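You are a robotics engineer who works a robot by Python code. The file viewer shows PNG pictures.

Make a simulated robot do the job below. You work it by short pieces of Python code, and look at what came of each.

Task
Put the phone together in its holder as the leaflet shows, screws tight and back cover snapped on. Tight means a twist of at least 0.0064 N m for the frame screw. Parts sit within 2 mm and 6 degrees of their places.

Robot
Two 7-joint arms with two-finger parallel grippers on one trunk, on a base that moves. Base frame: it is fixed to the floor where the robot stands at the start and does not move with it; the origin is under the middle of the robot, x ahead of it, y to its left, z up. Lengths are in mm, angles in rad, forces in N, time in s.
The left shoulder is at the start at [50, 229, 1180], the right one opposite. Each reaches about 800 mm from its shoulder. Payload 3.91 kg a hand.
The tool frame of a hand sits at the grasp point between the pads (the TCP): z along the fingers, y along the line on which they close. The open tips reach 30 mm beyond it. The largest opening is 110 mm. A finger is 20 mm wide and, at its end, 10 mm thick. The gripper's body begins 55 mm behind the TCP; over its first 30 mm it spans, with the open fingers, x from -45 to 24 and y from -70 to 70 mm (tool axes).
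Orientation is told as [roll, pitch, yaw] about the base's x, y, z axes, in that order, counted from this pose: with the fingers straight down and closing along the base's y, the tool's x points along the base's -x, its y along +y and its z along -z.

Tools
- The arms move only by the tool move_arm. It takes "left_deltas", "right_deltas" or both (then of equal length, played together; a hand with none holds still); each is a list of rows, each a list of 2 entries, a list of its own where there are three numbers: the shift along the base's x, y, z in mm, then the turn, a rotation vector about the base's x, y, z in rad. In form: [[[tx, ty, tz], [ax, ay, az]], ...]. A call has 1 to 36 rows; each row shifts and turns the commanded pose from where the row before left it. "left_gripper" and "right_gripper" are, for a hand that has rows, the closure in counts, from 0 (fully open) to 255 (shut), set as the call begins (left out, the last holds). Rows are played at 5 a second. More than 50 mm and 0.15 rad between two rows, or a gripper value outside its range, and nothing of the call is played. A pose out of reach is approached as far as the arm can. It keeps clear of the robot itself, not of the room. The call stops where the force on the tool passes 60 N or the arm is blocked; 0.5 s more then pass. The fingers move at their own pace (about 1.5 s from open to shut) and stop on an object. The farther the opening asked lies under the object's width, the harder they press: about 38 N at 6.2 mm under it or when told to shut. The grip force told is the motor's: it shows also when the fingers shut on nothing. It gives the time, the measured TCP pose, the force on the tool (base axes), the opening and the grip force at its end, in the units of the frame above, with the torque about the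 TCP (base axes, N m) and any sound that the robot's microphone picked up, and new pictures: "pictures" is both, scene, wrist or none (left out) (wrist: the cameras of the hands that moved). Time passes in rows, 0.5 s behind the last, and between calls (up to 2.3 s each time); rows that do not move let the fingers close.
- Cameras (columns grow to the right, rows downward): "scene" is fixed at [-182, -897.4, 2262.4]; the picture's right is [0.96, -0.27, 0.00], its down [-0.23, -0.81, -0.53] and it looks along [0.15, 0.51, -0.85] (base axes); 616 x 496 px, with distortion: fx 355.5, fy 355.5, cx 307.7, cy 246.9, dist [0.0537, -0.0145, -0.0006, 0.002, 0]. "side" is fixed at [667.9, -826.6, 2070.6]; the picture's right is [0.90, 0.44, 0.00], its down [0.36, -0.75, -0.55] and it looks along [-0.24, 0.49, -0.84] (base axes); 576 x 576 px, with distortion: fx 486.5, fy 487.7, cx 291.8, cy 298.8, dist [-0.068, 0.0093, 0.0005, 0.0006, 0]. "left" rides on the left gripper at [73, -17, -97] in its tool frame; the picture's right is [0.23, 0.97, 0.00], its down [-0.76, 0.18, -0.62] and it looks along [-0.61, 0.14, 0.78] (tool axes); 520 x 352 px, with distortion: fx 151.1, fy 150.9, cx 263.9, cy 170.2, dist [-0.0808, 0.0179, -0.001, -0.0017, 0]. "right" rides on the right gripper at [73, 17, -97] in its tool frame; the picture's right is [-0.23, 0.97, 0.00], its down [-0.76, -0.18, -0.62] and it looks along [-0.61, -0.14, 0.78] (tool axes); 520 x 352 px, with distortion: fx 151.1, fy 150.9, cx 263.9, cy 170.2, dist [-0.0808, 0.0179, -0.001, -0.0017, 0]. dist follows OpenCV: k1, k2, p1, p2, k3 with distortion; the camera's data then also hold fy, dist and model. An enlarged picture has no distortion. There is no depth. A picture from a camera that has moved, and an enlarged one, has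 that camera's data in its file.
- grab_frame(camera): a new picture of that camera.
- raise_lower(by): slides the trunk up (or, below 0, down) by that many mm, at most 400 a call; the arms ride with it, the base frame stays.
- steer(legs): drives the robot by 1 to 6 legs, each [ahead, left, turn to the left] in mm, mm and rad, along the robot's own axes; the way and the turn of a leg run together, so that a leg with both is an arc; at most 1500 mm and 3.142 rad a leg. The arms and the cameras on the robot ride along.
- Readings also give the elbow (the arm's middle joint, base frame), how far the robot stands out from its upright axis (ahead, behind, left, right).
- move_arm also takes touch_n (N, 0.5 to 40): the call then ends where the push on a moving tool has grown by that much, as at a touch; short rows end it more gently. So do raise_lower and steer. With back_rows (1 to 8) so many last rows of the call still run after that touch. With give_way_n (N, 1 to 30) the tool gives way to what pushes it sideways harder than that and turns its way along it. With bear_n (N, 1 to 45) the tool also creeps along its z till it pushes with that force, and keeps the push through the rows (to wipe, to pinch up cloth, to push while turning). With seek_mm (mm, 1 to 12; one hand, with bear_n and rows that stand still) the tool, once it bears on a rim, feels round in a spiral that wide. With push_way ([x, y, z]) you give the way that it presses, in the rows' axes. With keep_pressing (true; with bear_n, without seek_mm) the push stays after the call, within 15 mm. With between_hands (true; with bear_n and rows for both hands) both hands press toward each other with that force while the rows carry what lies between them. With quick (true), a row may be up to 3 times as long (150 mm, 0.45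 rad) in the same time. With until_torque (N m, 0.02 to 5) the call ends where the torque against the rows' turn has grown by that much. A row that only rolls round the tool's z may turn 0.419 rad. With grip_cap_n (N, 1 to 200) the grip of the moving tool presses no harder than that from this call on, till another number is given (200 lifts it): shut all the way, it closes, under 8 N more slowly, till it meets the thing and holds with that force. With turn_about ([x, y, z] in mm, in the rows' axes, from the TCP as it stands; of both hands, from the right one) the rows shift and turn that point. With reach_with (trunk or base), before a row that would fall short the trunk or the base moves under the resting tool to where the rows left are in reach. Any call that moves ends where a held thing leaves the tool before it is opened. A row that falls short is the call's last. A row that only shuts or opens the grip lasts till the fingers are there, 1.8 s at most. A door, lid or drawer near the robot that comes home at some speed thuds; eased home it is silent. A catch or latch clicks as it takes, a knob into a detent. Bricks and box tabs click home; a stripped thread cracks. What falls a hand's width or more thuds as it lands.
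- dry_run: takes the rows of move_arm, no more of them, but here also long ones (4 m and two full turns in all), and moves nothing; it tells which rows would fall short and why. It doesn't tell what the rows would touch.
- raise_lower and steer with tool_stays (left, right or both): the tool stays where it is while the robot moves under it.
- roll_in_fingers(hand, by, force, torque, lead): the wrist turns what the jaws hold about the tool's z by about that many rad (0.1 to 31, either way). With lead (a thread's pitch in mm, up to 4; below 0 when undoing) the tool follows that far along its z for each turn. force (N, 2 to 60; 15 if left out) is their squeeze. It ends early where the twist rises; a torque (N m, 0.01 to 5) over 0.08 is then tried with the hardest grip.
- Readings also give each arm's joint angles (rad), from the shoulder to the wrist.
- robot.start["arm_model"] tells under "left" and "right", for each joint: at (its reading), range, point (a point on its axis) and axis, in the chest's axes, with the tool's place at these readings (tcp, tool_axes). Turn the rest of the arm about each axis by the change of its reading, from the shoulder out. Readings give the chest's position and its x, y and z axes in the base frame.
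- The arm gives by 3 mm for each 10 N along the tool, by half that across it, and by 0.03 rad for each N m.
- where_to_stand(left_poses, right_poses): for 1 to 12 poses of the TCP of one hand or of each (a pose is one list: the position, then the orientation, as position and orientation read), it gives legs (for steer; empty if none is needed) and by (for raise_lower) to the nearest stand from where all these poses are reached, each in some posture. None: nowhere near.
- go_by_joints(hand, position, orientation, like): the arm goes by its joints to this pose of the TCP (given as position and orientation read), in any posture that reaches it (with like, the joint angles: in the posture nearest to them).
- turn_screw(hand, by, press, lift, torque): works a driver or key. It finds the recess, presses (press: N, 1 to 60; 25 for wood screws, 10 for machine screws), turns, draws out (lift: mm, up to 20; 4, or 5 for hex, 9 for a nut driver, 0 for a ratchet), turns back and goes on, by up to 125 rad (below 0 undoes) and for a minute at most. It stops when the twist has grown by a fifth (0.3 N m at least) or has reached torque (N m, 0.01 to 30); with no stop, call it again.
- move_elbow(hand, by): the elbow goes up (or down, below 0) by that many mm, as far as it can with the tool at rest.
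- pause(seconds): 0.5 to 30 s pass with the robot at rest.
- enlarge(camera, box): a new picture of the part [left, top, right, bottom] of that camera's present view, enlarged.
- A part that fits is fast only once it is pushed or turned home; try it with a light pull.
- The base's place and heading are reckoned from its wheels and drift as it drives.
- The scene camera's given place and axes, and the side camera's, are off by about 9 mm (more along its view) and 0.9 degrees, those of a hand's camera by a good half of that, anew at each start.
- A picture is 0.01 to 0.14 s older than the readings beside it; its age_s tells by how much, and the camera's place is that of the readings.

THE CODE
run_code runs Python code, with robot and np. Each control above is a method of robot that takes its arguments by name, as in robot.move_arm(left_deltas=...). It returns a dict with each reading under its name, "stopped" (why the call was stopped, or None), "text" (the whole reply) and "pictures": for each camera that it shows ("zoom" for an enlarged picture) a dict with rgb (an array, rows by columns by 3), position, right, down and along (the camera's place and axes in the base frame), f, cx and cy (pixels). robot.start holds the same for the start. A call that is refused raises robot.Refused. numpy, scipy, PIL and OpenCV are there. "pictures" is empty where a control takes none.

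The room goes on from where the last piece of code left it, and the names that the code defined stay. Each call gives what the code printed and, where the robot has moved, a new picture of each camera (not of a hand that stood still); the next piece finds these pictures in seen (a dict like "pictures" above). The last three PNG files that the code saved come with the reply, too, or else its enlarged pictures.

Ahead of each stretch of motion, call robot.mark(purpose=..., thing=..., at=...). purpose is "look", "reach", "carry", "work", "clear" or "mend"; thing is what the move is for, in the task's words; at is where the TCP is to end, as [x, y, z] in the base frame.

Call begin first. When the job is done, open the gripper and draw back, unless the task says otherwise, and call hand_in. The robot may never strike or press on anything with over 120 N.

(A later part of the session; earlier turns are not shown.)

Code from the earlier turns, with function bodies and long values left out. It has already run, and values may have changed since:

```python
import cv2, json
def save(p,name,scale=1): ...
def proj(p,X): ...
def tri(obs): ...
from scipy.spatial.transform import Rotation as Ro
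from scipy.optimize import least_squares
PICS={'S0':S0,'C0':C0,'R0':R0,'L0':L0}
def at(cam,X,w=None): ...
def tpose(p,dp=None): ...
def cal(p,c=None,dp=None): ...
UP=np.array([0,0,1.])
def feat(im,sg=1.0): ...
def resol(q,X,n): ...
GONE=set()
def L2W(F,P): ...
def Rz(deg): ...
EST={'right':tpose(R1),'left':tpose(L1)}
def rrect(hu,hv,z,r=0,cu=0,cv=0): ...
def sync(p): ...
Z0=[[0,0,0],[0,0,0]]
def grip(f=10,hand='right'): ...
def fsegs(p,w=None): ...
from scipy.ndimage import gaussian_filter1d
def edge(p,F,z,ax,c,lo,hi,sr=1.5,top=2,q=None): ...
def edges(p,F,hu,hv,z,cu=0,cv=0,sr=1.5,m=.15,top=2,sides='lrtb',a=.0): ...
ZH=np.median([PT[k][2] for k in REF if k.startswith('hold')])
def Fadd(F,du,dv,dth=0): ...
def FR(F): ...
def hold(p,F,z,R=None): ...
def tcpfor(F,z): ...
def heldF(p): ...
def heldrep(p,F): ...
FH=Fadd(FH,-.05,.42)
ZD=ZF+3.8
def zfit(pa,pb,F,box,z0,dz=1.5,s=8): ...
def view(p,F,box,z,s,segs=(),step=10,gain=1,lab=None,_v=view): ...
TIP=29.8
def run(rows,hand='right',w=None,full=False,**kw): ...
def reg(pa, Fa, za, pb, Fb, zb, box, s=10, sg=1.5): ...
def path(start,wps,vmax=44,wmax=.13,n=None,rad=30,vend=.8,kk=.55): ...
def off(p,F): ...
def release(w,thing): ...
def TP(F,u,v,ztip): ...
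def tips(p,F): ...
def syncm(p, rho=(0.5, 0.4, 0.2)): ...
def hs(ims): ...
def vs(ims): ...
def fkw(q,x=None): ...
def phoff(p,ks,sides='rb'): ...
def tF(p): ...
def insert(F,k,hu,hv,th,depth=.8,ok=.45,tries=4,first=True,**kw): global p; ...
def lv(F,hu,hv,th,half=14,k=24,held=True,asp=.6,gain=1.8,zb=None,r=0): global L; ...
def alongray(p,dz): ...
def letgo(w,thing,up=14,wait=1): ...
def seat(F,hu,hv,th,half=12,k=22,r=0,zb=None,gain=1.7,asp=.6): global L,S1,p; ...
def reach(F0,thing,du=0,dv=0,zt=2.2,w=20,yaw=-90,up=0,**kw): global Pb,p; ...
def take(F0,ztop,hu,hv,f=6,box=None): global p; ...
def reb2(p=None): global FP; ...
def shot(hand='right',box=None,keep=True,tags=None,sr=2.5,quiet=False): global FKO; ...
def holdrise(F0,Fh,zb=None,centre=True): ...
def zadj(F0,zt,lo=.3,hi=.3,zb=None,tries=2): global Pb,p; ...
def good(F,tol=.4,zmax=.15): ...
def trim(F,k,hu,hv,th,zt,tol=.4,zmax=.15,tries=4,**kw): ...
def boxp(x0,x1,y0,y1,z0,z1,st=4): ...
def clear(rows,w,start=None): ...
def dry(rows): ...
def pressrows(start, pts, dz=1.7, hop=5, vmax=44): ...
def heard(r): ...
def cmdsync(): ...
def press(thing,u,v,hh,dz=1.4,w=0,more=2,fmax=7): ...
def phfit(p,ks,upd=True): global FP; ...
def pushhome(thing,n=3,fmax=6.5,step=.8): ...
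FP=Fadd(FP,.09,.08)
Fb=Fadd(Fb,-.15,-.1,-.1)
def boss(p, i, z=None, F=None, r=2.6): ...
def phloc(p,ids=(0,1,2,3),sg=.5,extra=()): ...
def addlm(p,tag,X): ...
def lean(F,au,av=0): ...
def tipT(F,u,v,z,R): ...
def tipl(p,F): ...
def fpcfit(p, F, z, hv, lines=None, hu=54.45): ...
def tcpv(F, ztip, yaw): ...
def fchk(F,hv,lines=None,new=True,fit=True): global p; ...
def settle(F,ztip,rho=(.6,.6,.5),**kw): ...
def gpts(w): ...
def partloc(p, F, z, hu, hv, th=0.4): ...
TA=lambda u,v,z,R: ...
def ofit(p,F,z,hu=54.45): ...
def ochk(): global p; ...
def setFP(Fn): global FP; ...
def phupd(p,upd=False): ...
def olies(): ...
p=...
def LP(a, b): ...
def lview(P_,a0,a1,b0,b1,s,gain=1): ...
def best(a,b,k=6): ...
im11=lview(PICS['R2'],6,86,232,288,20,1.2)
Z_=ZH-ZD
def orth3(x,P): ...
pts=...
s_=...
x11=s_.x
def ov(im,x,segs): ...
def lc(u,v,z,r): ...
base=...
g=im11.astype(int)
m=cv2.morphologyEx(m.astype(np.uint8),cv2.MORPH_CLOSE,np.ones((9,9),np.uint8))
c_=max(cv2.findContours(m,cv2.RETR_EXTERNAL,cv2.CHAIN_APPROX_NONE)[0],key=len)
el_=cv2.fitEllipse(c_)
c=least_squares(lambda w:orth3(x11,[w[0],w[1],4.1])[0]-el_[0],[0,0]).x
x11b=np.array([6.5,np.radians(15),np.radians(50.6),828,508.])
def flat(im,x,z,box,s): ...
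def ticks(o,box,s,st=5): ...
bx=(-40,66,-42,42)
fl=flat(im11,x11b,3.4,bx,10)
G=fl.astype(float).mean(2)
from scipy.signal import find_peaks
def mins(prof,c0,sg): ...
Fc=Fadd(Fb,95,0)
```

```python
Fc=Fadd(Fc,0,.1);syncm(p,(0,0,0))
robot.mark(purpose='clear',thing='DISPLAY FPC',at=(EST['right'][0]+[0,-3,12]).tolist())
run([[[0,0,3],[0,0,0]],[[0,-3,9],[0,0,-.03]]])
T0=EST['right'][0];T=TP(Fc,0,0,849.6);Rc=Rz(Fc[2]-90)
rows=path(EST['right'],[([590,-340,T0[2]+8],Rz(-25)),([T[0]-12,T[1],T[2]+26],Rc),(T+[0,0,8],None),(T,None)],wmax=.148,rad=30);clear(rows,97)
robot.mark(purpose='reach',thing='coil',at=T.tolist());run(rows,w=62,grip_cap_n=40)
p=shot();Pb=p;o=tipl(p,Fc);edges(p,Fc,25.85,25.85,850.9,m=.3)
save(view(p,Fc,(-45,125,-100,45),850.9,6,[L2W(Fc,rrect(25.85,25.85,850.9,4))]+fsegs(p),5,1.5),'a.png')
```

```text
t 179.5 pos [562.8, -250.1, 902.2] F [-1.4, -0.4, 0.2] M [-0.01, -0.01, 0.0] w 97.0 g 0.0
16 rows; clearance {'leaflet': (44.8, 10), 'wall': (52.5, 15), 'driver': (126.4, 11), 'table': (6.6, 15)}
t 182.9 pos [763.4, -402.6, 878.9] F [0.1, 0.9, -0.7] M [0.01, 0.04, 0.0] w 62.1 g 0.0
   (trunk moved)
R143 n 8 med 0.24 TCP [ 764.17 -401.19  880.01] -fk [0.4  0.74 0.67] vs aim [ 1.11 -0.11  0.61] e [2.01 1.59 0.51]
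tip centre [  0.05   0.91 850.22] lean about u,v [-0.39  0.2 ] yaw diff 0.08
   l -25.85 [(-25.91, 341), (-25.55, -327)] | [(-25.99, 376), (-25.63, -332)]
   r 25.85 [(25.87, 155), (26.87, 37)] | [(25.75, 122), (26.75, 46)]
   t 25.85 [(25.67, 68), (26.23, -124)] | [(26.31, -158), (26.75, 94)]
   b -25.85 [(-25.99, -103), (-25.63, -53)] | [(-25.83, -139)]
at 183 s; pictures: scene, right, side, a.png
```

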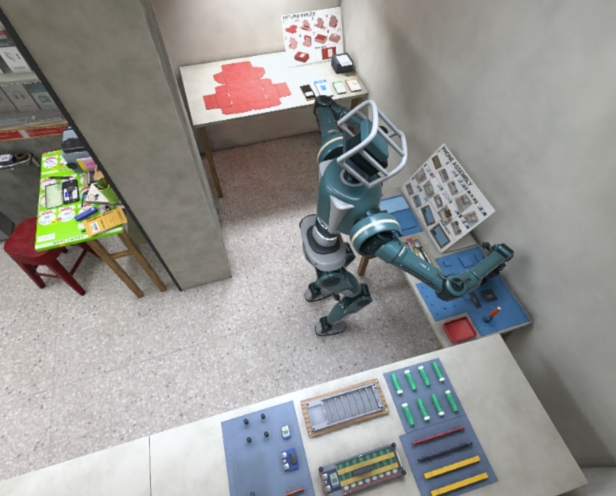

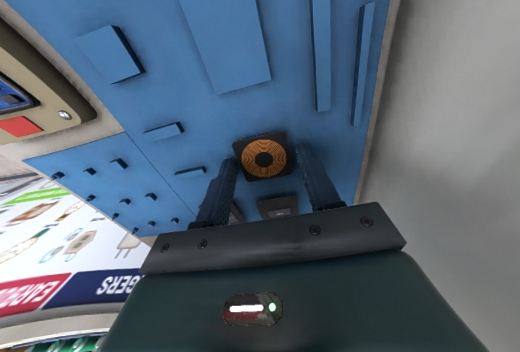

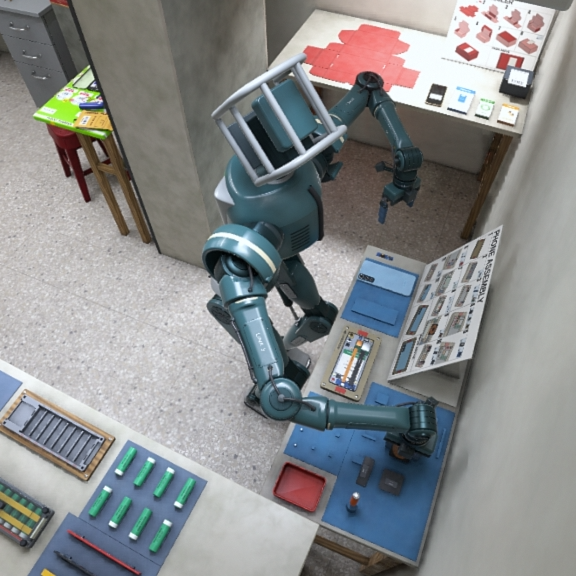

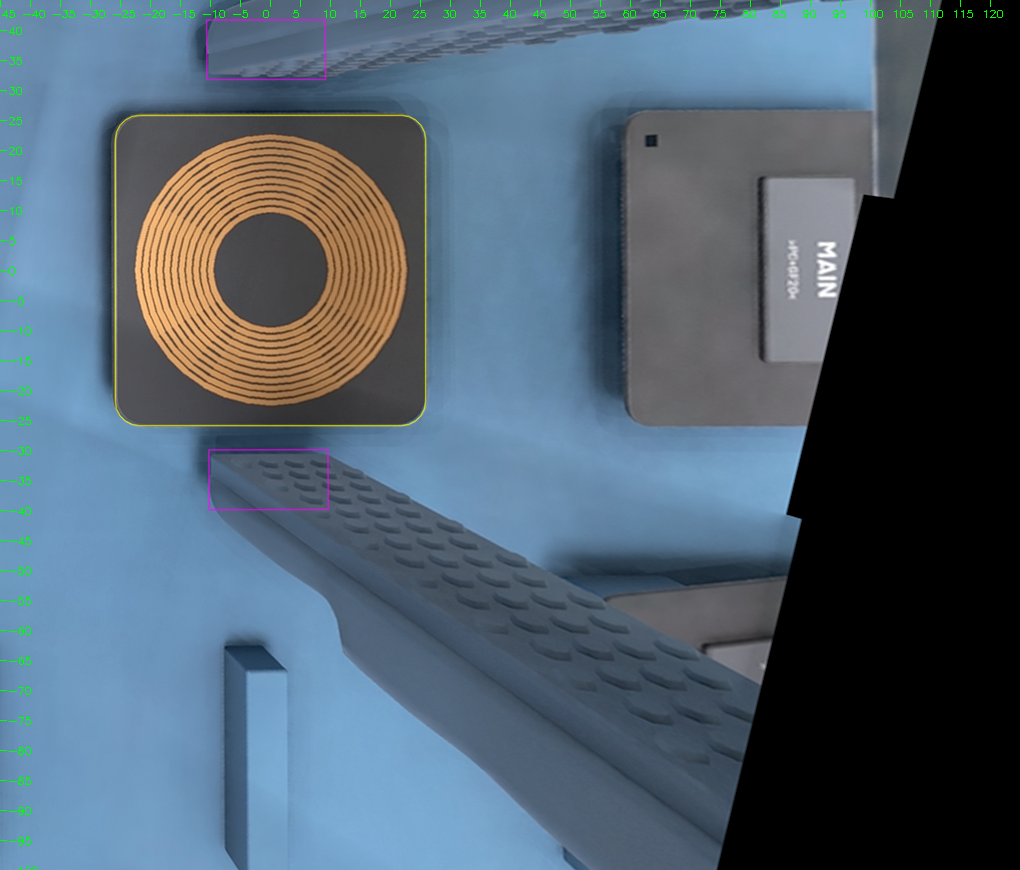

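```python
EM=np.array([1.3,1.6,-.1]);FKO=tpose(p)[0]-fkw(p['q'])[0]
def sink(F,zt,lo=.35,hi=.35,du=0,dv=0,tries=3,rho=.6):
    global p,Pb
    for i in range(tries):
        T,R=tpose(p);z=(T+R[:,2]*TIP)[2]
        if zt-lo<z<zt+hi: return True
        syncm(p,(1,1,rho));d=zt-(EST['right'][0]+R[:,2]*TIP)[2]
        run([[(FR(F)@[du,dv,d*.6]).tolist(),[0,0,0]],[[0,0,d*.4],[0,0,0]],Z0]);du=dv=0;p=shot();Pb=p;tipl(p,F)
    T,R=tpose(p);z=(T+R[:,2]*TIP)[2];return zt-lo<z<zt+hi
if sink(Fc,849.5,.6,.25,dv=-.6):
    GONE.add('coil');sync(p);grip(5);p=shot();o=tipl(p,Fc)
    Fh=reg(Pb,Fc,850.9,p,Fadd(Fc,0,o[1]),850.9,(-27,27,-22,22),s=8,sg=2);tipl(p,Fh);edges(p,Fh,25.85,25.85,850.9,m=.3)
save(view(p,Fc,(-45,45,-45,45),850.9,8,[L2W(Fh,rrect(25.85,25.85,850.9,4))]+fsegs(p),5,1.5),'a.png')
```

```text
t 183.6 pos [761.3, -402.3, 878.0] F [-0.3, 0.5, 0.0] M [0.01, 0.04, 0.05] w 62.1 g 0.1
R144 n 8 med 0.42 TCP [ 762.36 -400.94  878.35] -fk [-0.19  0.4  -0.12] vs aim [-1.21  0.27 -0.95] e [ 0.8   1.87 -0.68]
tip centre [ -0.26  -0.87 848.55] lean about u,v [-0.35  0.17] yaw diff 0.12
t 184.3 pos [762.1, -401.7, 878.1] F [-1.0, -0.5, 0.8] M [-0.03, -0.02, 0.0] w 62.1 g 0.1
R145 n 8 med 0.55 TCP [ 762.34 -401.08  879.27] -fk [-0.21  1.24 -0.36] vs aim [-0.02 -0.14 -0.02] e [ 0.78  1.73 -0.47]
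tip centre [ -0.09  -0.9  849.48] lean about u,v [-0.35  0.11] yaw diff 0.07
t 186.4 pos [762.1, -401.7, 878.2] F [0.03, -0.06, -0.16] M [0.04, 0.0, 0.0] w 51.7 g 4.7
R146 n 2 med 0.26 TCP [ 762.54 -401.56  880.27] -fk [-0.4   0.65  0.07] vs aim [ 0.19 -0.48  1.  ] e [0.97 1.25 0.52]
tip centre [  0.38  -0.62 850.47] lean about u,v [-0.14  0.14] yaw diff -0.07
reg [ 1.04 -0.19 -0.09] ncc 0.89
tip centre [ -0.66   0.19 850.47] lean about u,v [-0.14  0.14] yaw diff 0.02
   l -25.85 [(-26.07, 329), (-25.71, -317)] | [(-26.11, 348), (-25.75, -312)]
   r 25.85 [(26.11, 166), (27.07, 40)] | [(26.03, 128), (27.07, 50)]
   t 25.85 [(25.83, 56), (26.79, 104)] | [(26.27, 98), (26.91, 108)]
   b -25.85 [(-26.79, -29), (-26.11, -75)] | [(-26.03, -181)]
at 186 s; pictures: scene, right, side, a.png
```

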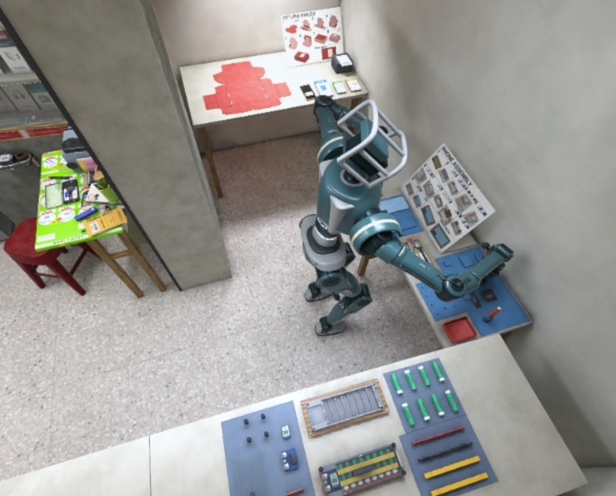

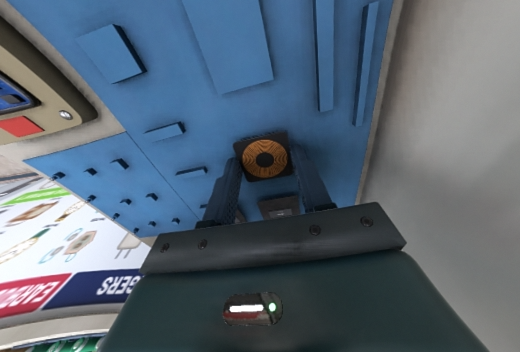

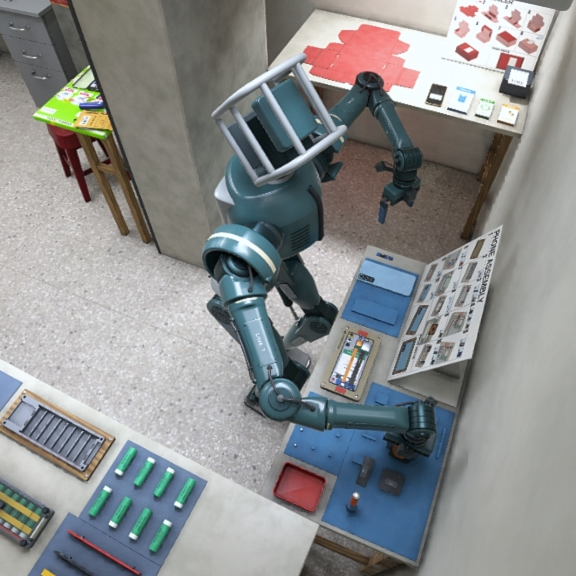

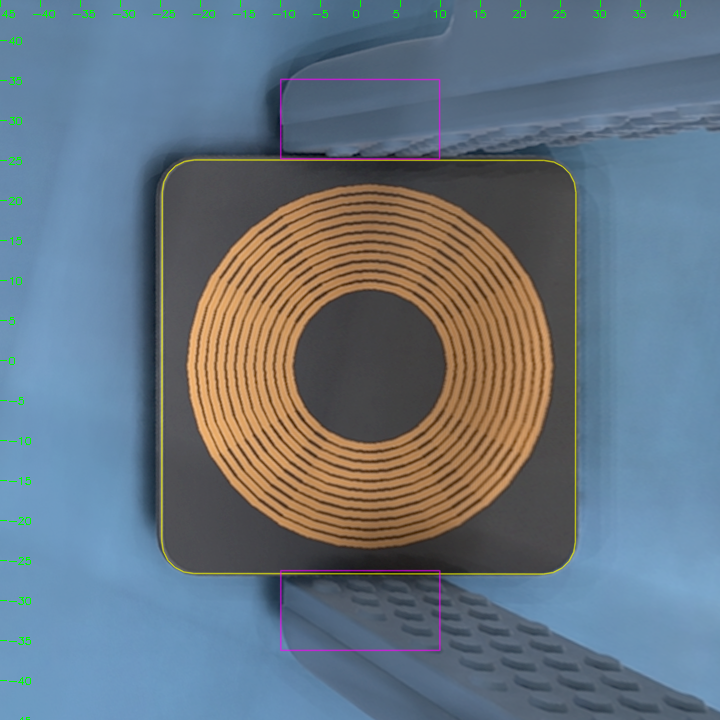

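```python
def samepose(p,pb):
    T,R=tpose(pb);Tk1,Rk1=fkw(p['q']);Tk0,Rk0=fkw(pb['q']);p['dp']=np.r_[T+.5*(Tk1-Tk0)-p['Tp'],Ro.from_matrix(R@p['TR'].T).as_rotvec()];print('fk change',Tk1-Tk0)
samepose(p,Pb);o=tipl(p,Fc)
Fh=reg(Pb,Fc,850.9,p,Fadd(Fc,0,o[1]),850.9,(-27,27,-22,22),s=8,sg=2);tipl(p,Fh);edges(p,Fh,25.85,25.85,850.9,m=.3,sides='lr');edges(Pb,Fc,25.85,25.85,850.9,m=.3,sides='lr')
save(p,'a.png',.1)
```

```text
fk change [0.38 0.11 0.57]
tip centre [ -0.14  -0.71 849.76] lean about u,v [-0.35  0.11] yaw diff 0.07
reg [ 0.08 -0.09  0.05] ncc 0.99
tip centre [ -0.21   0.09 849.76] lean about u,v [-0.35  0.11] yaw diff 0.02
   l -25.85 [(-25.95, 331), (-25.59, -316)] | [(-25.99, 349), (-25.63, -313)]
   r 25.85 [(25.99, 164), (26.95, 40)] | [(25.87, 127), (26.87, 50)]
   l -25.85 [(-25.91, 350), (-25.55, -330)] | [(-25.95, 362), (-25.59, -324)]
   r 25.85 [(25.91, 146), (26.91, 40)] | [(25.79, 126), (26.83, 47)]
at 186 s; pictures: a.png
```

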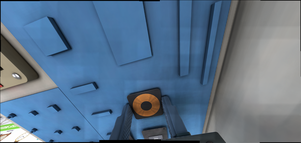

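```python
Fh=reg(Pb,Fc,850.9,p,Fh,851.15,(-27,27,-22,22),s=8,sg=2);hold(p,Fh,851.15);Pg=p;Fg=Fh;zg=851.15
EM=np.array([1.0,1.6,-.1]);syncm(p,(0,0,0));F=Fadd(FP,12.8,6.85);T,R=tcpfor(F,ZD+7);T0=EST['right'][0]
rows=path(EST['right'],[(T0+[0,0,24],None),([600,-330,T0[2]+30],R),([T[0],T[1],T[2]+12],None),(T,None)],rad=25,vmax=40);clear(rows,52)
robot.mark(purpose='carry',thing='coil',at=(T-[0,0,2.2]).tolist());run(rows)
def hchk(F,hu,hv,r=0,box=None,s=8,rb=None):
    global p
    p=shot();Fh,zh=heldF(p);heldrep(p,F);print('top %.2f tips %.2f over deck'%(zh-ZD,tpose(p)[0][2]-TIP-ZD))
    if rb: reg(Pg,Fg,zg,p,Fh,zh,rb,s=8,sg=2)
    save(view(p,F,box or(-hu-25,hu+25,-hv-15,hv+15),zh,s,[(L2W(F,rrect(hu,hv,zh,r)),(0,255,255)),L2W(Fh,rrect(hu,hv,zh,r))],5,1.4),'a.png')
hchk(F,25.85,25.85,4,rb=(-22,22,-22,22))
```

```text
reg [-0.16  0.04 -0.03] ncc 1.00
13 rows; clearance {'leaflet': (33.8, 3), 'wall': (59.2, 0), 'driver': (128.7, 0), 'table': (8.4, 0)}
t 189.3 pos [566.5, -243.2, 893.9] F [-0.4, -0.4, -0.5] M [-0.06, -0.02, 0.0] w 51.6 g 4.5
R147 n 31 med 0.19 TCP [ 567.11 -243.23  893.59] -fk [-0.56 -0.24 -2.12] vs aim [-0.51 -0.21  0.2 ] e [0.49 1.39 0.1 ]
held part in target frame [  0.12  -0.44 865.18] turn about u,v,z [ 0.16  0.12 -0.1 ]
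top 7.20 tips 5.81 over deck
reg [-0.02  0.   -0.05] ncc 0.99
at 189 s; pictures: scene, right, side, a.png
```

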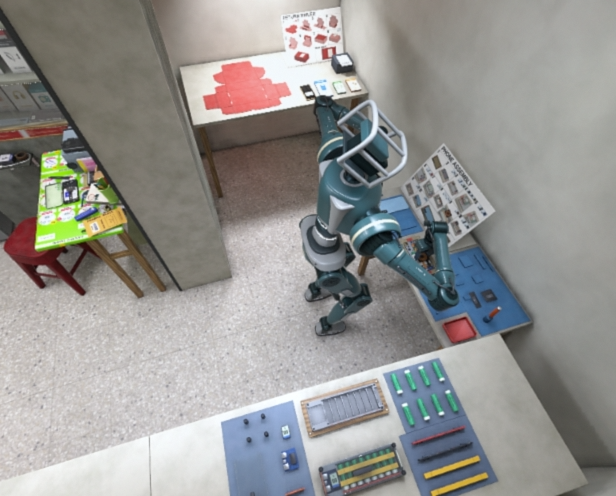

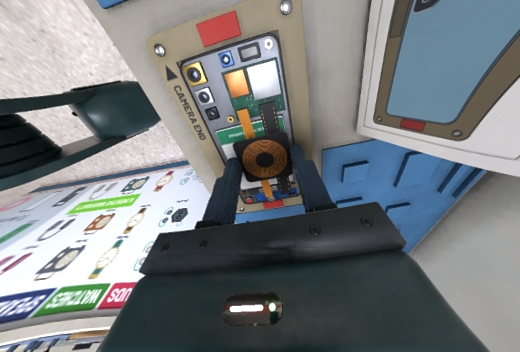

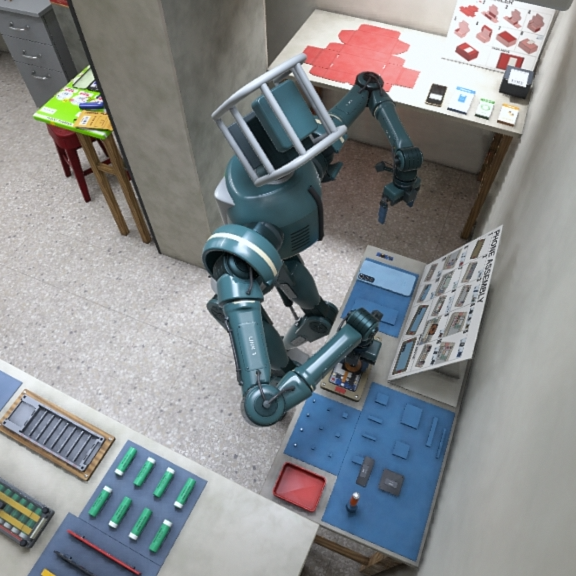

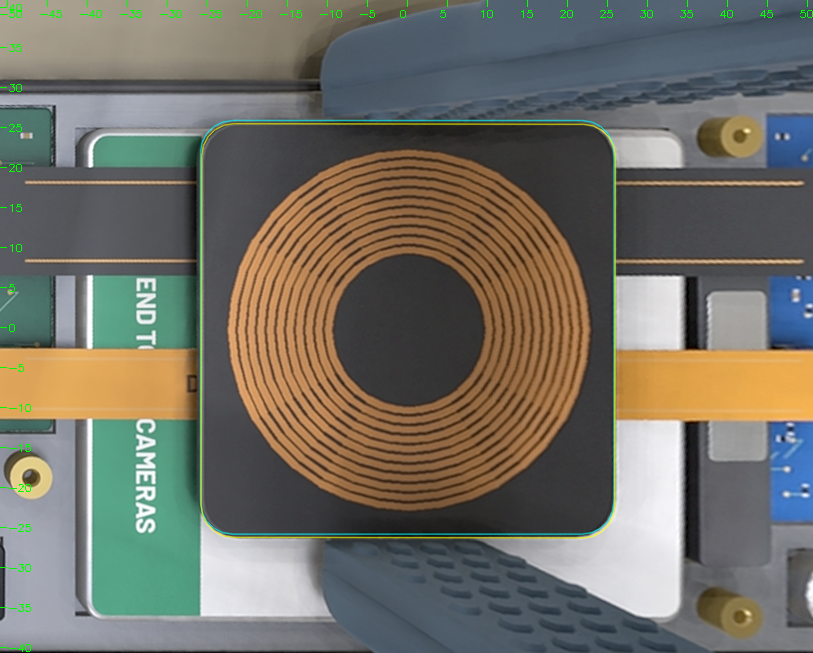

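```python
FKO=tpose(p)[0]-fkw(p['q'])[0]
settle(F,ZD+3.4,rho=(.6,.7,.6));hchk(F,25.85,25.85,4,rb=(-22,22,-22,22));o=off(p,F)
if max(abs(o[0]),abs(o[1]))<.6 and o[2]<ZD+5.3:
    release(57,'coil');p=shot()
    for z in(4.2,4.5): Fx=reg(Pg,Fg,zg,p,F,ZD+z,(-22,22,-22,22),s=8,sg=2)
    save(view(p,F,(-50,50,-40,40),ZD+4.3,8,[(L2W(F,rrect(25.85,25.85,ZD+4.3,4)),(0,255,255))],5,1.4),'a.png')
```

```text
t 190.1 pos [566.6, -244.0, 890.5] F [0.2, 0.2, 0.0] M [-0.01, -0.04, 0.0] w 51.6 g 5.1
R148 n 32 med 0.16 TCP [ 567.67 -243.51  890.93] -fk [-0.39  0.21 -0.19] vs aim [ 0.13 -0.42 -0.25] e [ 0.83  1.04 -0.23]
held part in target frame [  0.44   0.13 862.51] turn about u,v,z [ 0.19  0.09 -0.1 ]
top 4.54 tips 3.15 over deck
reg [-0.02  0.01 -0.07] ncc 0.99
t 190.7 pos [566.6, -244.2, 891.0] F [-0.16, 0.11, 0.18] M [0.0, -0.03, 0.0] w 56.8 g 0.1
R149 n 31 med 0.16 TCP [ 567.4  -244.13  890.93] -fk [ 0.07 -0.1   0.53] vs aim [-0.14 -1.04 -0.25] e [ 0.56  0.42 -0.23]
reg [ 0.59  0.09 -0.16] ncc 0.96
reg [ 0.39  0.13 -0.17] ncc 0.90
at 191 s; pictures: scene, right, side, a.png
```

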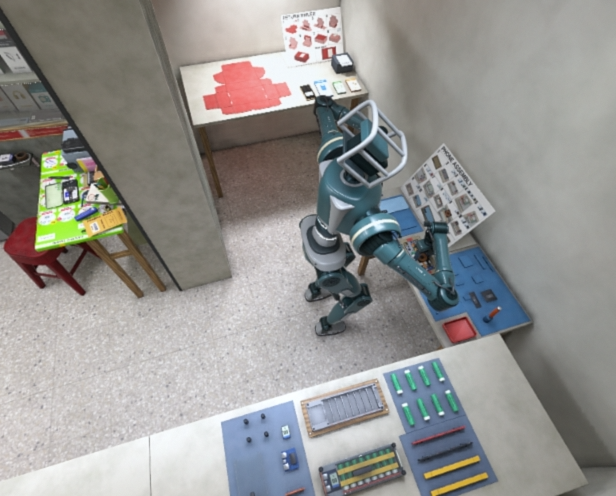

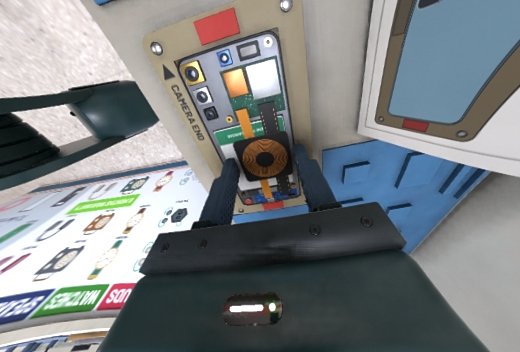

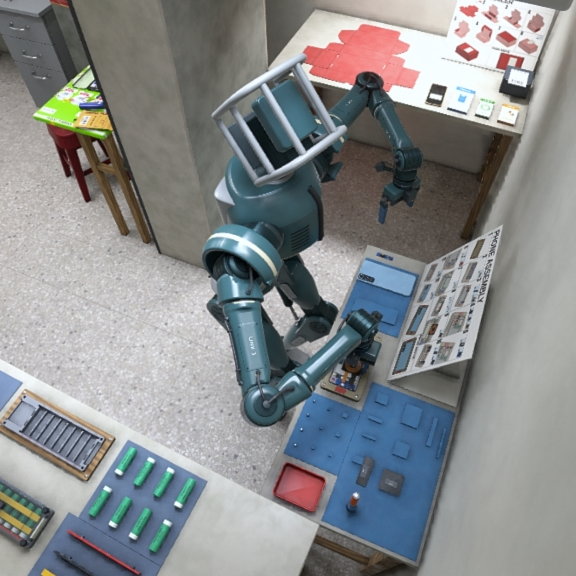

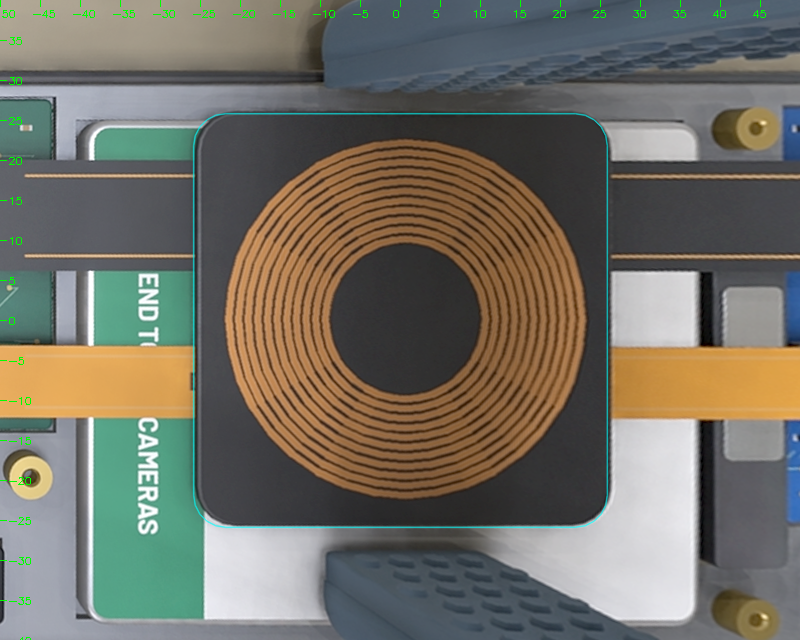

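```python
sync(p);robot.mark(purpose='work',thing='coil',at=TP(FP,12.8,9,ZD+4.1).tolist())
run([[[0,0,2.5],[0,0,0]],[[0,0,3.5],[0,0,0]]])
EM=np.array([.7,1.1,-.15]);cmdsync()
r=run([Z0,Z0]+pressrows(EST['right'],[(12.8,9,4.05+.4)],1.3),w=20,grip_cap_n=40);ok=bool(heard(r))
for i in range(2):
    if ok or r['right_force'][2]>5.5: break
    r=run([[[0,0,-.9],[0,0,0]],Z0]);ok=bool(heard(r))
p=shot();tipl(p,FP);edges(p,F,25.85,25.85,ZD+4.0,m=.3,sides='lb')
save(view(p,F,(-50,50,-40,40),ZD+4.0,8,[(L2W(F,rrect(25.85,25.85,ZD+4.0,4)),(0,255,255))],5,1.4),'a.png')
```

```text
t 191.6 pos [567.5, -244.4, 896.3] F [-0.2, -0.4, -0.7] M [0.0, 0.02, 0.02] w 56.8 g 0.0
t 193.7 pos [570.0, -243.9, 892.2] F [-1.3, -0.3, 8.5] M [-0.05, 0.04, 0.01] w 19.6 g 0.0
    ['heard: snap']
R150 n 30 med 0.17 TCP [ 570.31 -243.33  892.35] -fk [-0.14 -0.67  0.28] vs aim [ 0.77 -0.39  1.43] e [1.47 0.71 1.28]
tip centre [ 13.1    9.72 862.55] lean about u,v [-0.07  0.24] yaw diff -0.06
   l -25.85 [(-25.99, -323), (-25.59, 313)] | [(-25.63, 362), (-25.23, -266)]
   b -25.85 [(-25.95, -764)] | [(-25.91, -275)]
at 194 s; pictures: scene, right, side, a.png
```

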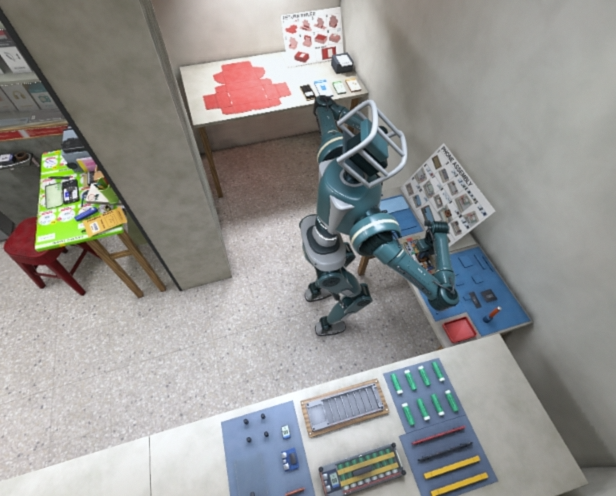

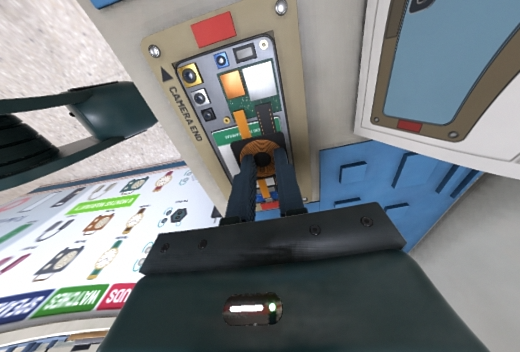

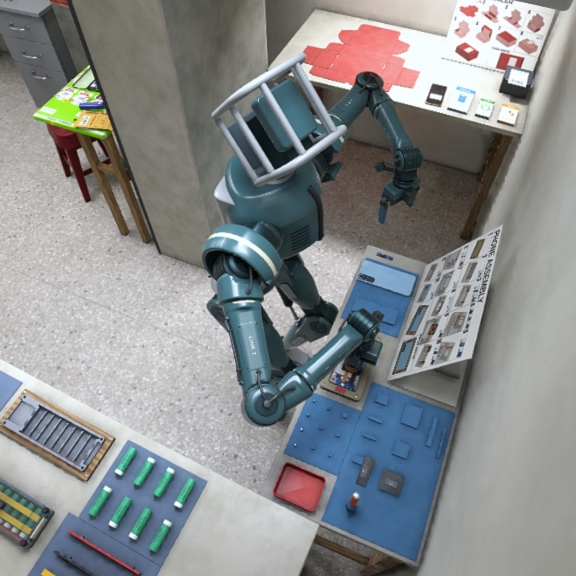

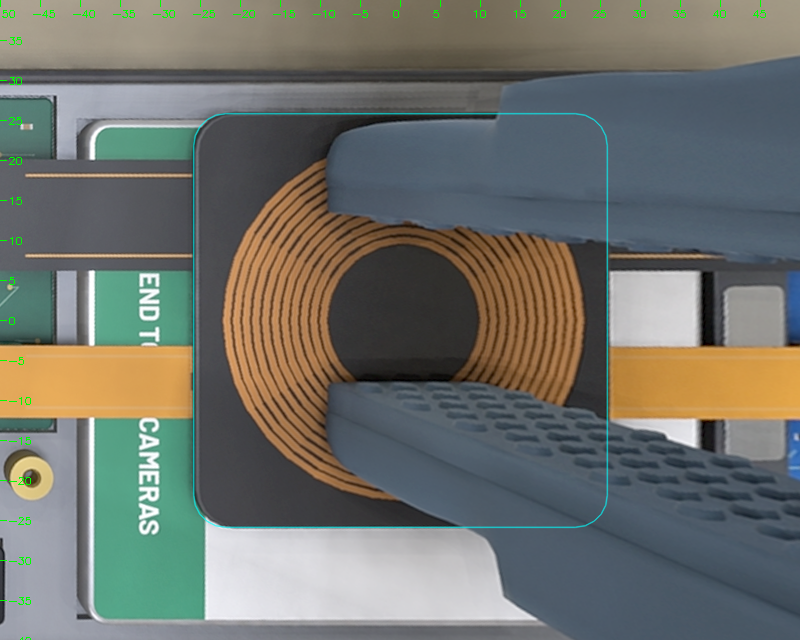

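```python
def bestp(X,k=6):
    X=np.array(X,float);o=[]
    for n,P_ in PICS.items():
        q=cal(P_)
        if (X-q['position'])@q['along']<5: continue
        u,v=proj(q,X)[0]
        if 10<u<P_['rgb'].shape[1]-10 and 10<v<P_['rgb'].shape[0]-10 and P_['rgb'][int(v),int(u)].sum()>0: o.append((round(float(resol(q,X,UP)),2),n))
    return sorted(o)[::-1][:k]
print(bestp([703,-492,848],14),bestp([769,-490,851],10))
Fm=Fadd(Fc,85.5,0);Fs=[703,-492,2.6]
S2=at('side',[735,-500,850],96)
save(vs([hs([view(PICS[n],Fs,(-55,60,-45,105),850,4.4,(),10,1.6,n) for n in ns]) for ns in(('S0','R129','R134'),('R93','R78','R41'))]),'a.png')
```

```text
[(6.35, 'R93'), (6.31, 'R94'), (6.3, 'R95'), (4.6, 'R103'), (4.58, 'R104'), (4.57, 'R105'), (4.3, 'R41'), (4.3, 'R40'), (3.74, 'R78'), (3.73, 'R81'), (3.73, 'R80'), (3.73, 'R79'), (3.27, 'R49'), (3.24, 'R48')] [(6.07, 'R79'), (6.05, 'R81'), (6.05, 'R80'), (6.04, 'R78'), (5.24, 'R129'), (4.99, 'R130'), (4.66, 'R133'), (4.66, 'R131'), (4.65, 'R134'), (4.64, 'R132')]
at 194 s; pictures: a.png
```

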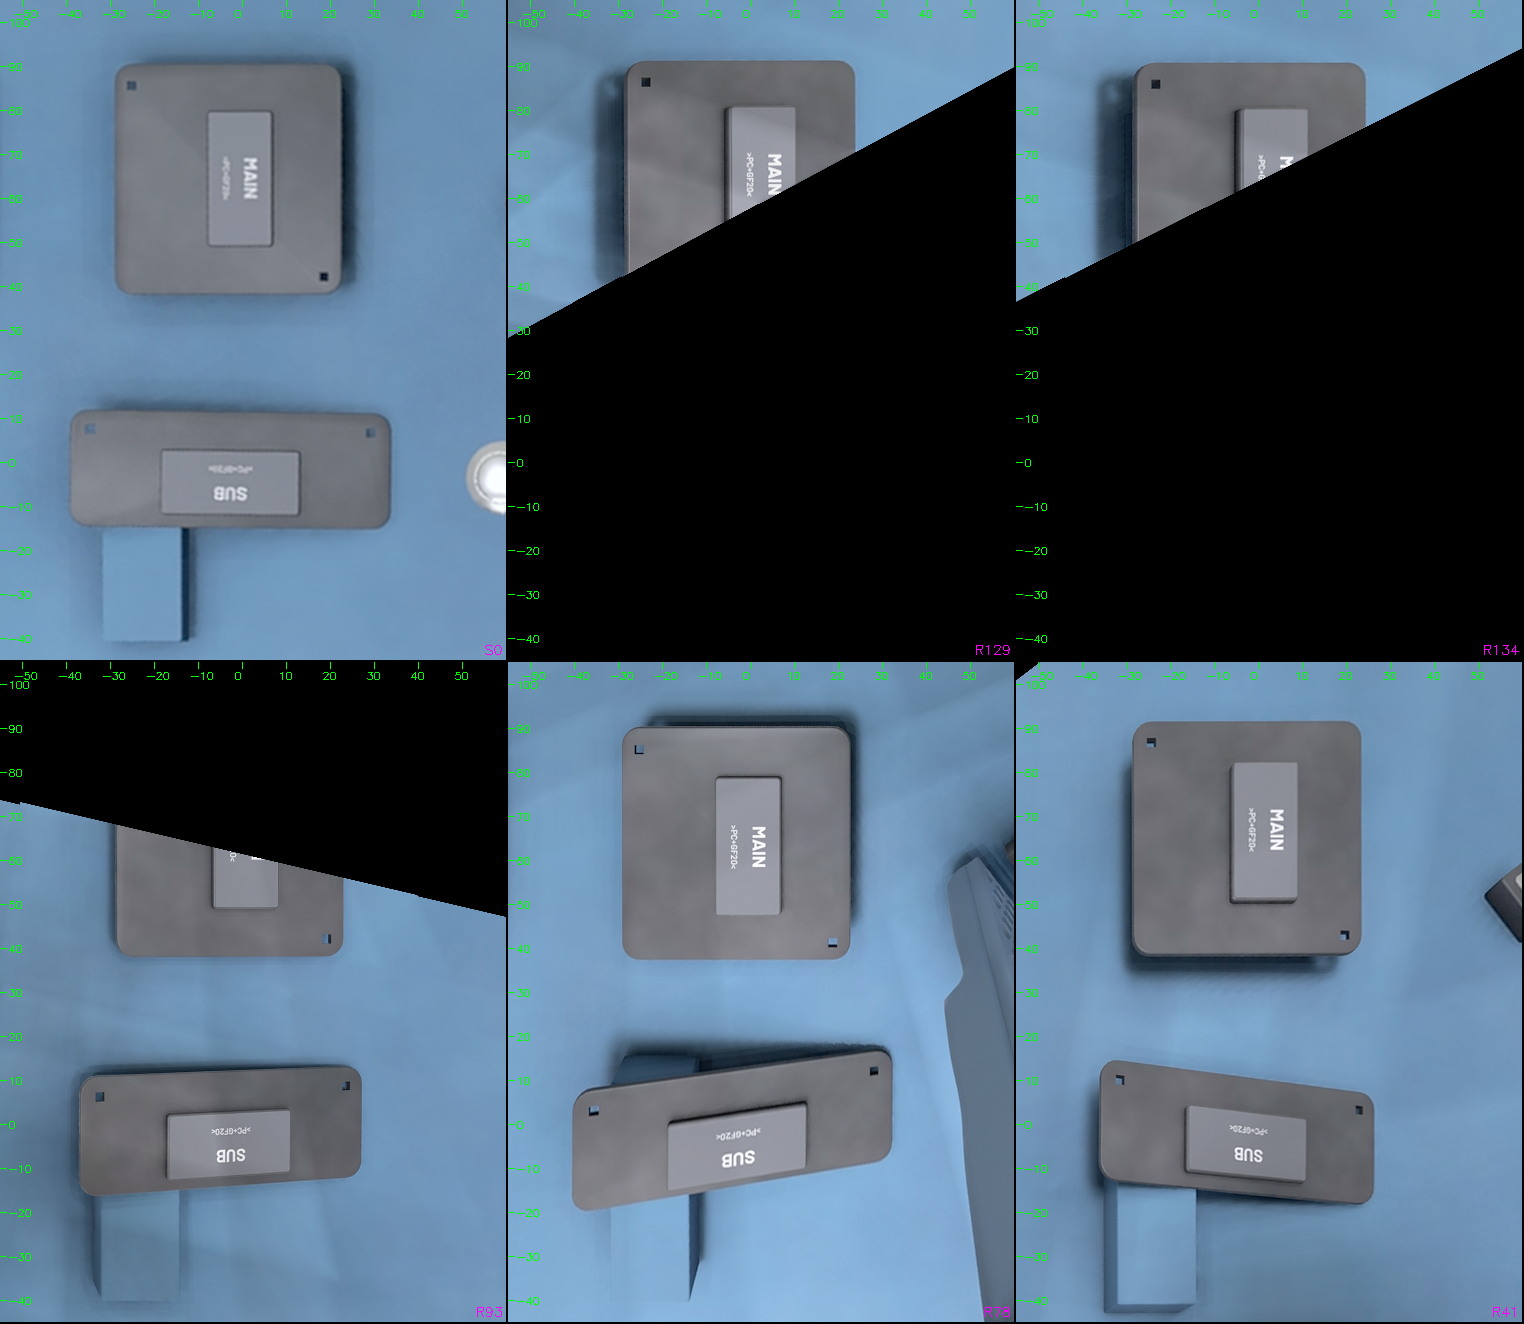

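```python
from scipy.optimize import minimize
def view3(P_,O,R,box,s,gain=1,segs=(),step=None):
    U,V=np.meshgrid(box[0]+np.arange(int((box[1]-box[0])*s))/s,box[3]-np.arange(int((box[3]-box[2])*s))/s);q=cal(P_)
    X=O+U[...,None]*R[:,0]+V[...,None]*R[:,1];uv=proj(q,X.reshape(-1,3)).reshape(*U.shape,2).astype(np.float32);im=cv2.remap(P_['rgb'],uv[...,0],uv[...,1],cv2.INTER_CUBIC)
    if gain!=1: im=(255*(im/255.)**(1/gain)).astype(np.uint8)
    for sg in segs:
        col=(255,255,0)
        if isinstance(sg,tuple): sg,col=sg
        Y=np.array(sg,float);C=R.T@(q['position']-O);Y=C+(Y-C)*(-C[2]/(Y[:,2]-C[2]))[:,None];pts=np.c_[(Y[:,0]-box[0])*s,(box[3]-Y[:,1])*s]
        o=im.copy();cv2.polylines(o,[np.round(pts*16).astype(np.int32)],False,col,1,cv2.LINE_AA,4);im=cv2.addWeighted(im,.3,o,.7,0)
    return ticks(im,box,s,step) if step else im
def edge3(P_,O,R,ax,c,lo,hi,sr=1.5,top=2):
    q=cal(P_);t=np.arange(-sr-.6,sr+.6,.04)+c;l=np.arange(lo,hi,.2);A_,B_=np.meshgrid(t,l)
    U,V=(A_,B_) if ax=='u' else (B_,A_);uv=proj(q,(O+U[...,None]*R[:,0]+V[...,None]*R[:,1]).reshape(-1,3)).reshape(*U.shape,2).astype(np.float32)
    im=cv2.remap(P_['rgb'].astype(np.float32),uv[...,0],uv[...,1],cv2.INTER_CUBIC).mean(0);g=gaussian_filter1d(im,2,axis=0,order=1,mode='nearest')/.04;m=np.linalg.norm(g,axis=1)
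    k=[i for i in range(15,len(t)-15) if m[i]>=m[i-1] and m[i]>m[i+1]];k=sorted(k,key=lambda i:-m[i])[:top]
    return [(round(float(t[i]),2),int(m[i]*np.sign(g[i].sum()))) for i in sorted(k) if m[i]>.2*m[k[0]]]
NS=('R93','R78','R41','R103','S0')
def planeR(F,au,av): return lean(F,au,av)@FR(F)
def cost(x,box,c):
    O=L2W(Fs,[*c,x[0]])[0];R=planeR(Fs,x[1],x[2]);fs=[feat(view3(PICS[n],O,R,box,8),2).ravel() for n in NS];C=np.corrcoef(fs);return -C[np.triu_indices(len(NS),1)].mean()
bxl=(-14,14,-6.5,6.5);r_=minimize(cost,[850.5,0,9.5],args=(bxl,(-3,-4.5)),method='Nelder-Mead',options=dict(initial_simplex=np.array([850.5,0,9.5])+np.vstack([[0,0,0],np.diag([.8,2,2])])));print('label',r_.x,r_.fun)
bxl=(-38,38,-14.5,14.5);r2=minimize(cost,r_.x-[.8,0,0],args=(bxl,(-3,-1.5)),method='Nelder-Mead',options=dict(initial_simplex=r_.x-[.8,0,0]+np.vstack([[0,0,0],np.diag([.5,1,1])])));print('plate',r2.x,r2.fun)
Os=L2W(Fs,[-3,-1.5,r2.x[0]])[0];Rs=planeR(Fs,*r2.x[1:])
save(vs([hs([view3(PICS[n],Os,Rs,(-42,42,-18,18),9,1.6,[rrect(36.5,13,0,3)],5) for n in ns]) for ns in(('R93','R78'),('R41','S0'))]),'a.png')
```

```text
label [850.6    0.37   8.52] -0.7978962629915763
plate [850.48  -0.27   7.86] -0.39381262710400283
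at 194 s; pictures: a.png
```

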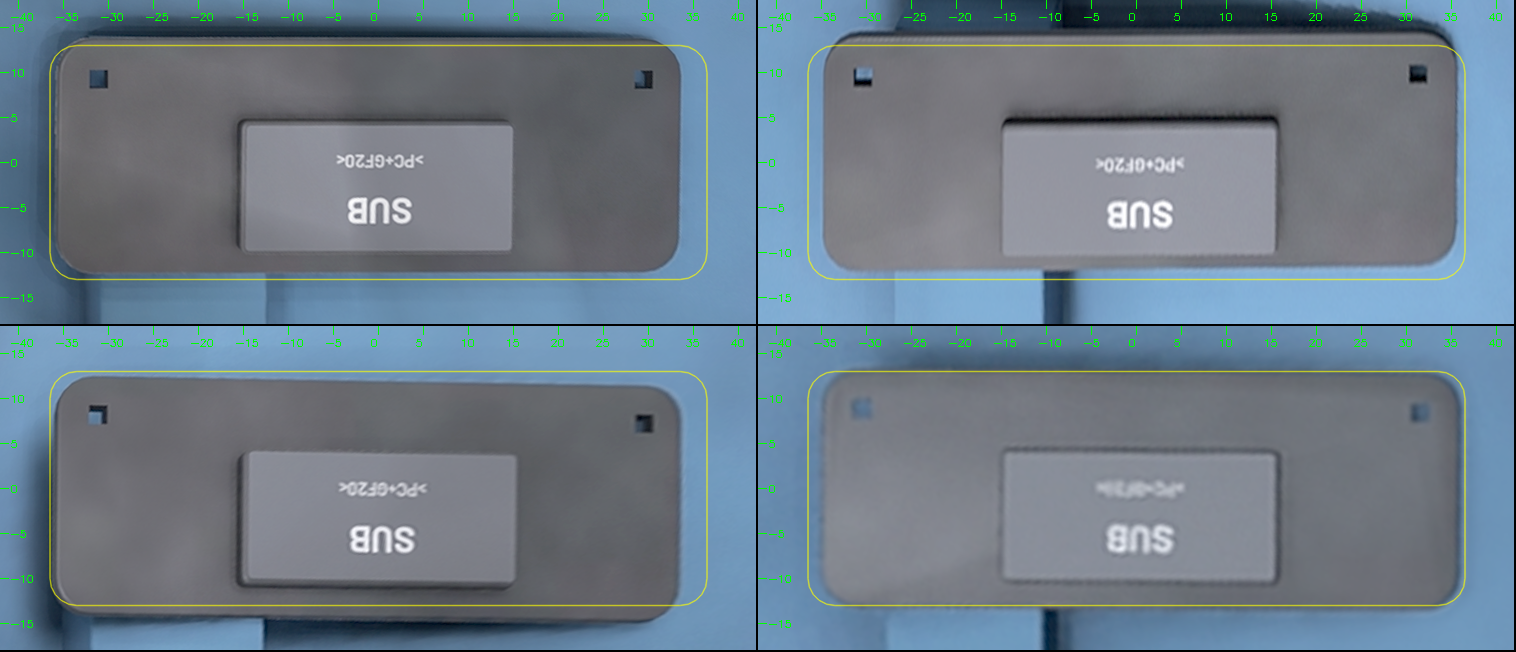

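```python
def tri3(O,R,obs):
    o=[]
    for n,(u,v) in obs.items(): q=cal(PICS[n]);o.append((q,*proj(q,O+u*R[:,0]+v*R[:,1])[0]))
    X,e=tri(o);print('tri',X,np.round(e,2));return X
px=lambda a,b:(-42+a/9,18-b/9)
H1=tri3(Os,Rs,{'R93':px(98,79),'R78':px(105,76),'R41':px(97,88),'S0':px(104,82)});H2=tri3(Os,Rs,{'R93':px(643,79),'R78':px(660,73),'R41':px(644,97),'S0':px(662,86)})
d=H2-H1;print(np.linalg.norm(d),'tilt',np.degrees(np.arcsin(-d[2]/np.linalg.norm(d))),'yaw',np.degrees(np.arctan2(d[0],-d[1])))
Fs2=[0,0,np.degrees(np.arctan2(d[0],-d[1]))];Rs=planeR(Fs2,0,np.degrees(np.arcsin(-d[2]/np.linalg.norm(d))));Os=(H1+H2)/2-8.8*Rs[:,1]
for n in('R93','R78','R41','S0'): print(n,'l',edge3(PICS[n],Os,Rs,'u',-35,-8,5),'r',edge3(PICS[n],Os,Rs,'u',35,-8,5),'t',edge3(PICS[n],Os,Rs,'v',13,-20,20),'b',edge3(PICS[n],Os,Rs,'v',-13,0,25))
zm=[zfit(PICS['R78'],PICS[n],Fm,b,851.3,1.5,12) for n,b in(('R41',(-26,-17,17,26)),('R41',(17,26,-26,-17)),('S0',(-26,-17,17,26)),('R41',(-3,9,-6,6)))];print('MAIN z',zm)
for n in('R78','R41','R143'): print(n);edges(PICS[n],Fm,25.8,25.8,851.2,m=.3)
save(vs([hs([view3(PICS[n],Os,Rs,(-42,42,-18,18),9,1.6,[rrect(35,13,0,3),rrect(1,1,0,0,-31,8.8),rrect(1,1,0,0,31,8.8)],5) for n in ns]) for ns in(('R93','R78'),('R41','S0'))]+[hs([view(PICS[n],Fm,(-31,31,-31,31),851.2,8,[L2W(Fm,rrect(25.8,25.8,851.2,3))],5,1.6) for n in('R78','R41','R143')])]),'a.png')
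```

```text
tri [ 708.87 -458.24  853.81] [0.11 0.11 0.01 0.08]
tri [ 711.23 -519.54  844.52] [0.29 0.2  0.12 0.04]
62.04669832915997 tilt 8.614799807808309 yaw 2.2082788469649226
R93 l [(-35.98, 146), (-35.5, 129)] r [(34.94, 349)] t [(13.26, -97), (13.66, -264)] b [(-12.78, -229)]
R78 l [(-35.5, -277)] r [(35.22, -67), (35.58, 324)] t [(13.02, -239), (13.86, -55)] b [(-13.3, -225), (-11.78, 85)]
R41 l [(-36.02, 120), (-35.46, 208)] r [(35.54, 196)] t [(13.06, 269)] b [(-13.78, 116), (-13.18, 87)]
S0 l [(-35.7, -47), (-35.06, 48)] r [(34.94, -54), (35.62, 158)] t [(12.94, -52), (13.62, 28)] b [(-13.38, -78)]
MAIN z [(np.float64(851.4), np.float64(0.28)), (np.float64(851.7), np.float64(0.27)), (np.float64(851.4), np.float64(0.57)), (np.float64(852.2), np.float64(0.98))]
R78
   l -25.80 [(-25.98, -293)] | [(-26.02, -260)]
   r 25.80 [(25.14, -122), (25.42, -169)] | [(25.1, -130), (25.42, -237)]
   t 25.80 [(26.34, -343), (26.86, -243)] | [(26.38, -383), (26.9, -263)]
   b -25.80 [(-25.78, -204)] | [(-25.74, -197)]
R41
   l -25.80 [(-26.82, 187), (-26.3, 150)] | [(-26.86, 138), (-26.34, 139)]
   r 25.80 [(24.9, 231)] | [(24.86, 208)]
   t 25.80 [(25.86, 272)] | [(25.94, 250)]
   b -25.80 [(-27.1, 153), (-26.42, 159)] | [(-27.1, 111), (-26.38, 174)]
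R143
   l -25.80 [(-27.18, 59), (-26.3, 118)] | [(-27.3, 63), (-26.38, 124)]
   r 25.80 [] | []
   t 25.80 [(26.74, -105), (27.22, 67)] | [(26.46, 45), (26.78, -53)]
   b -25.80 [(-25.86, -169)] | [(-25.86, -38)]
at 194 s; pictures: a.png
```

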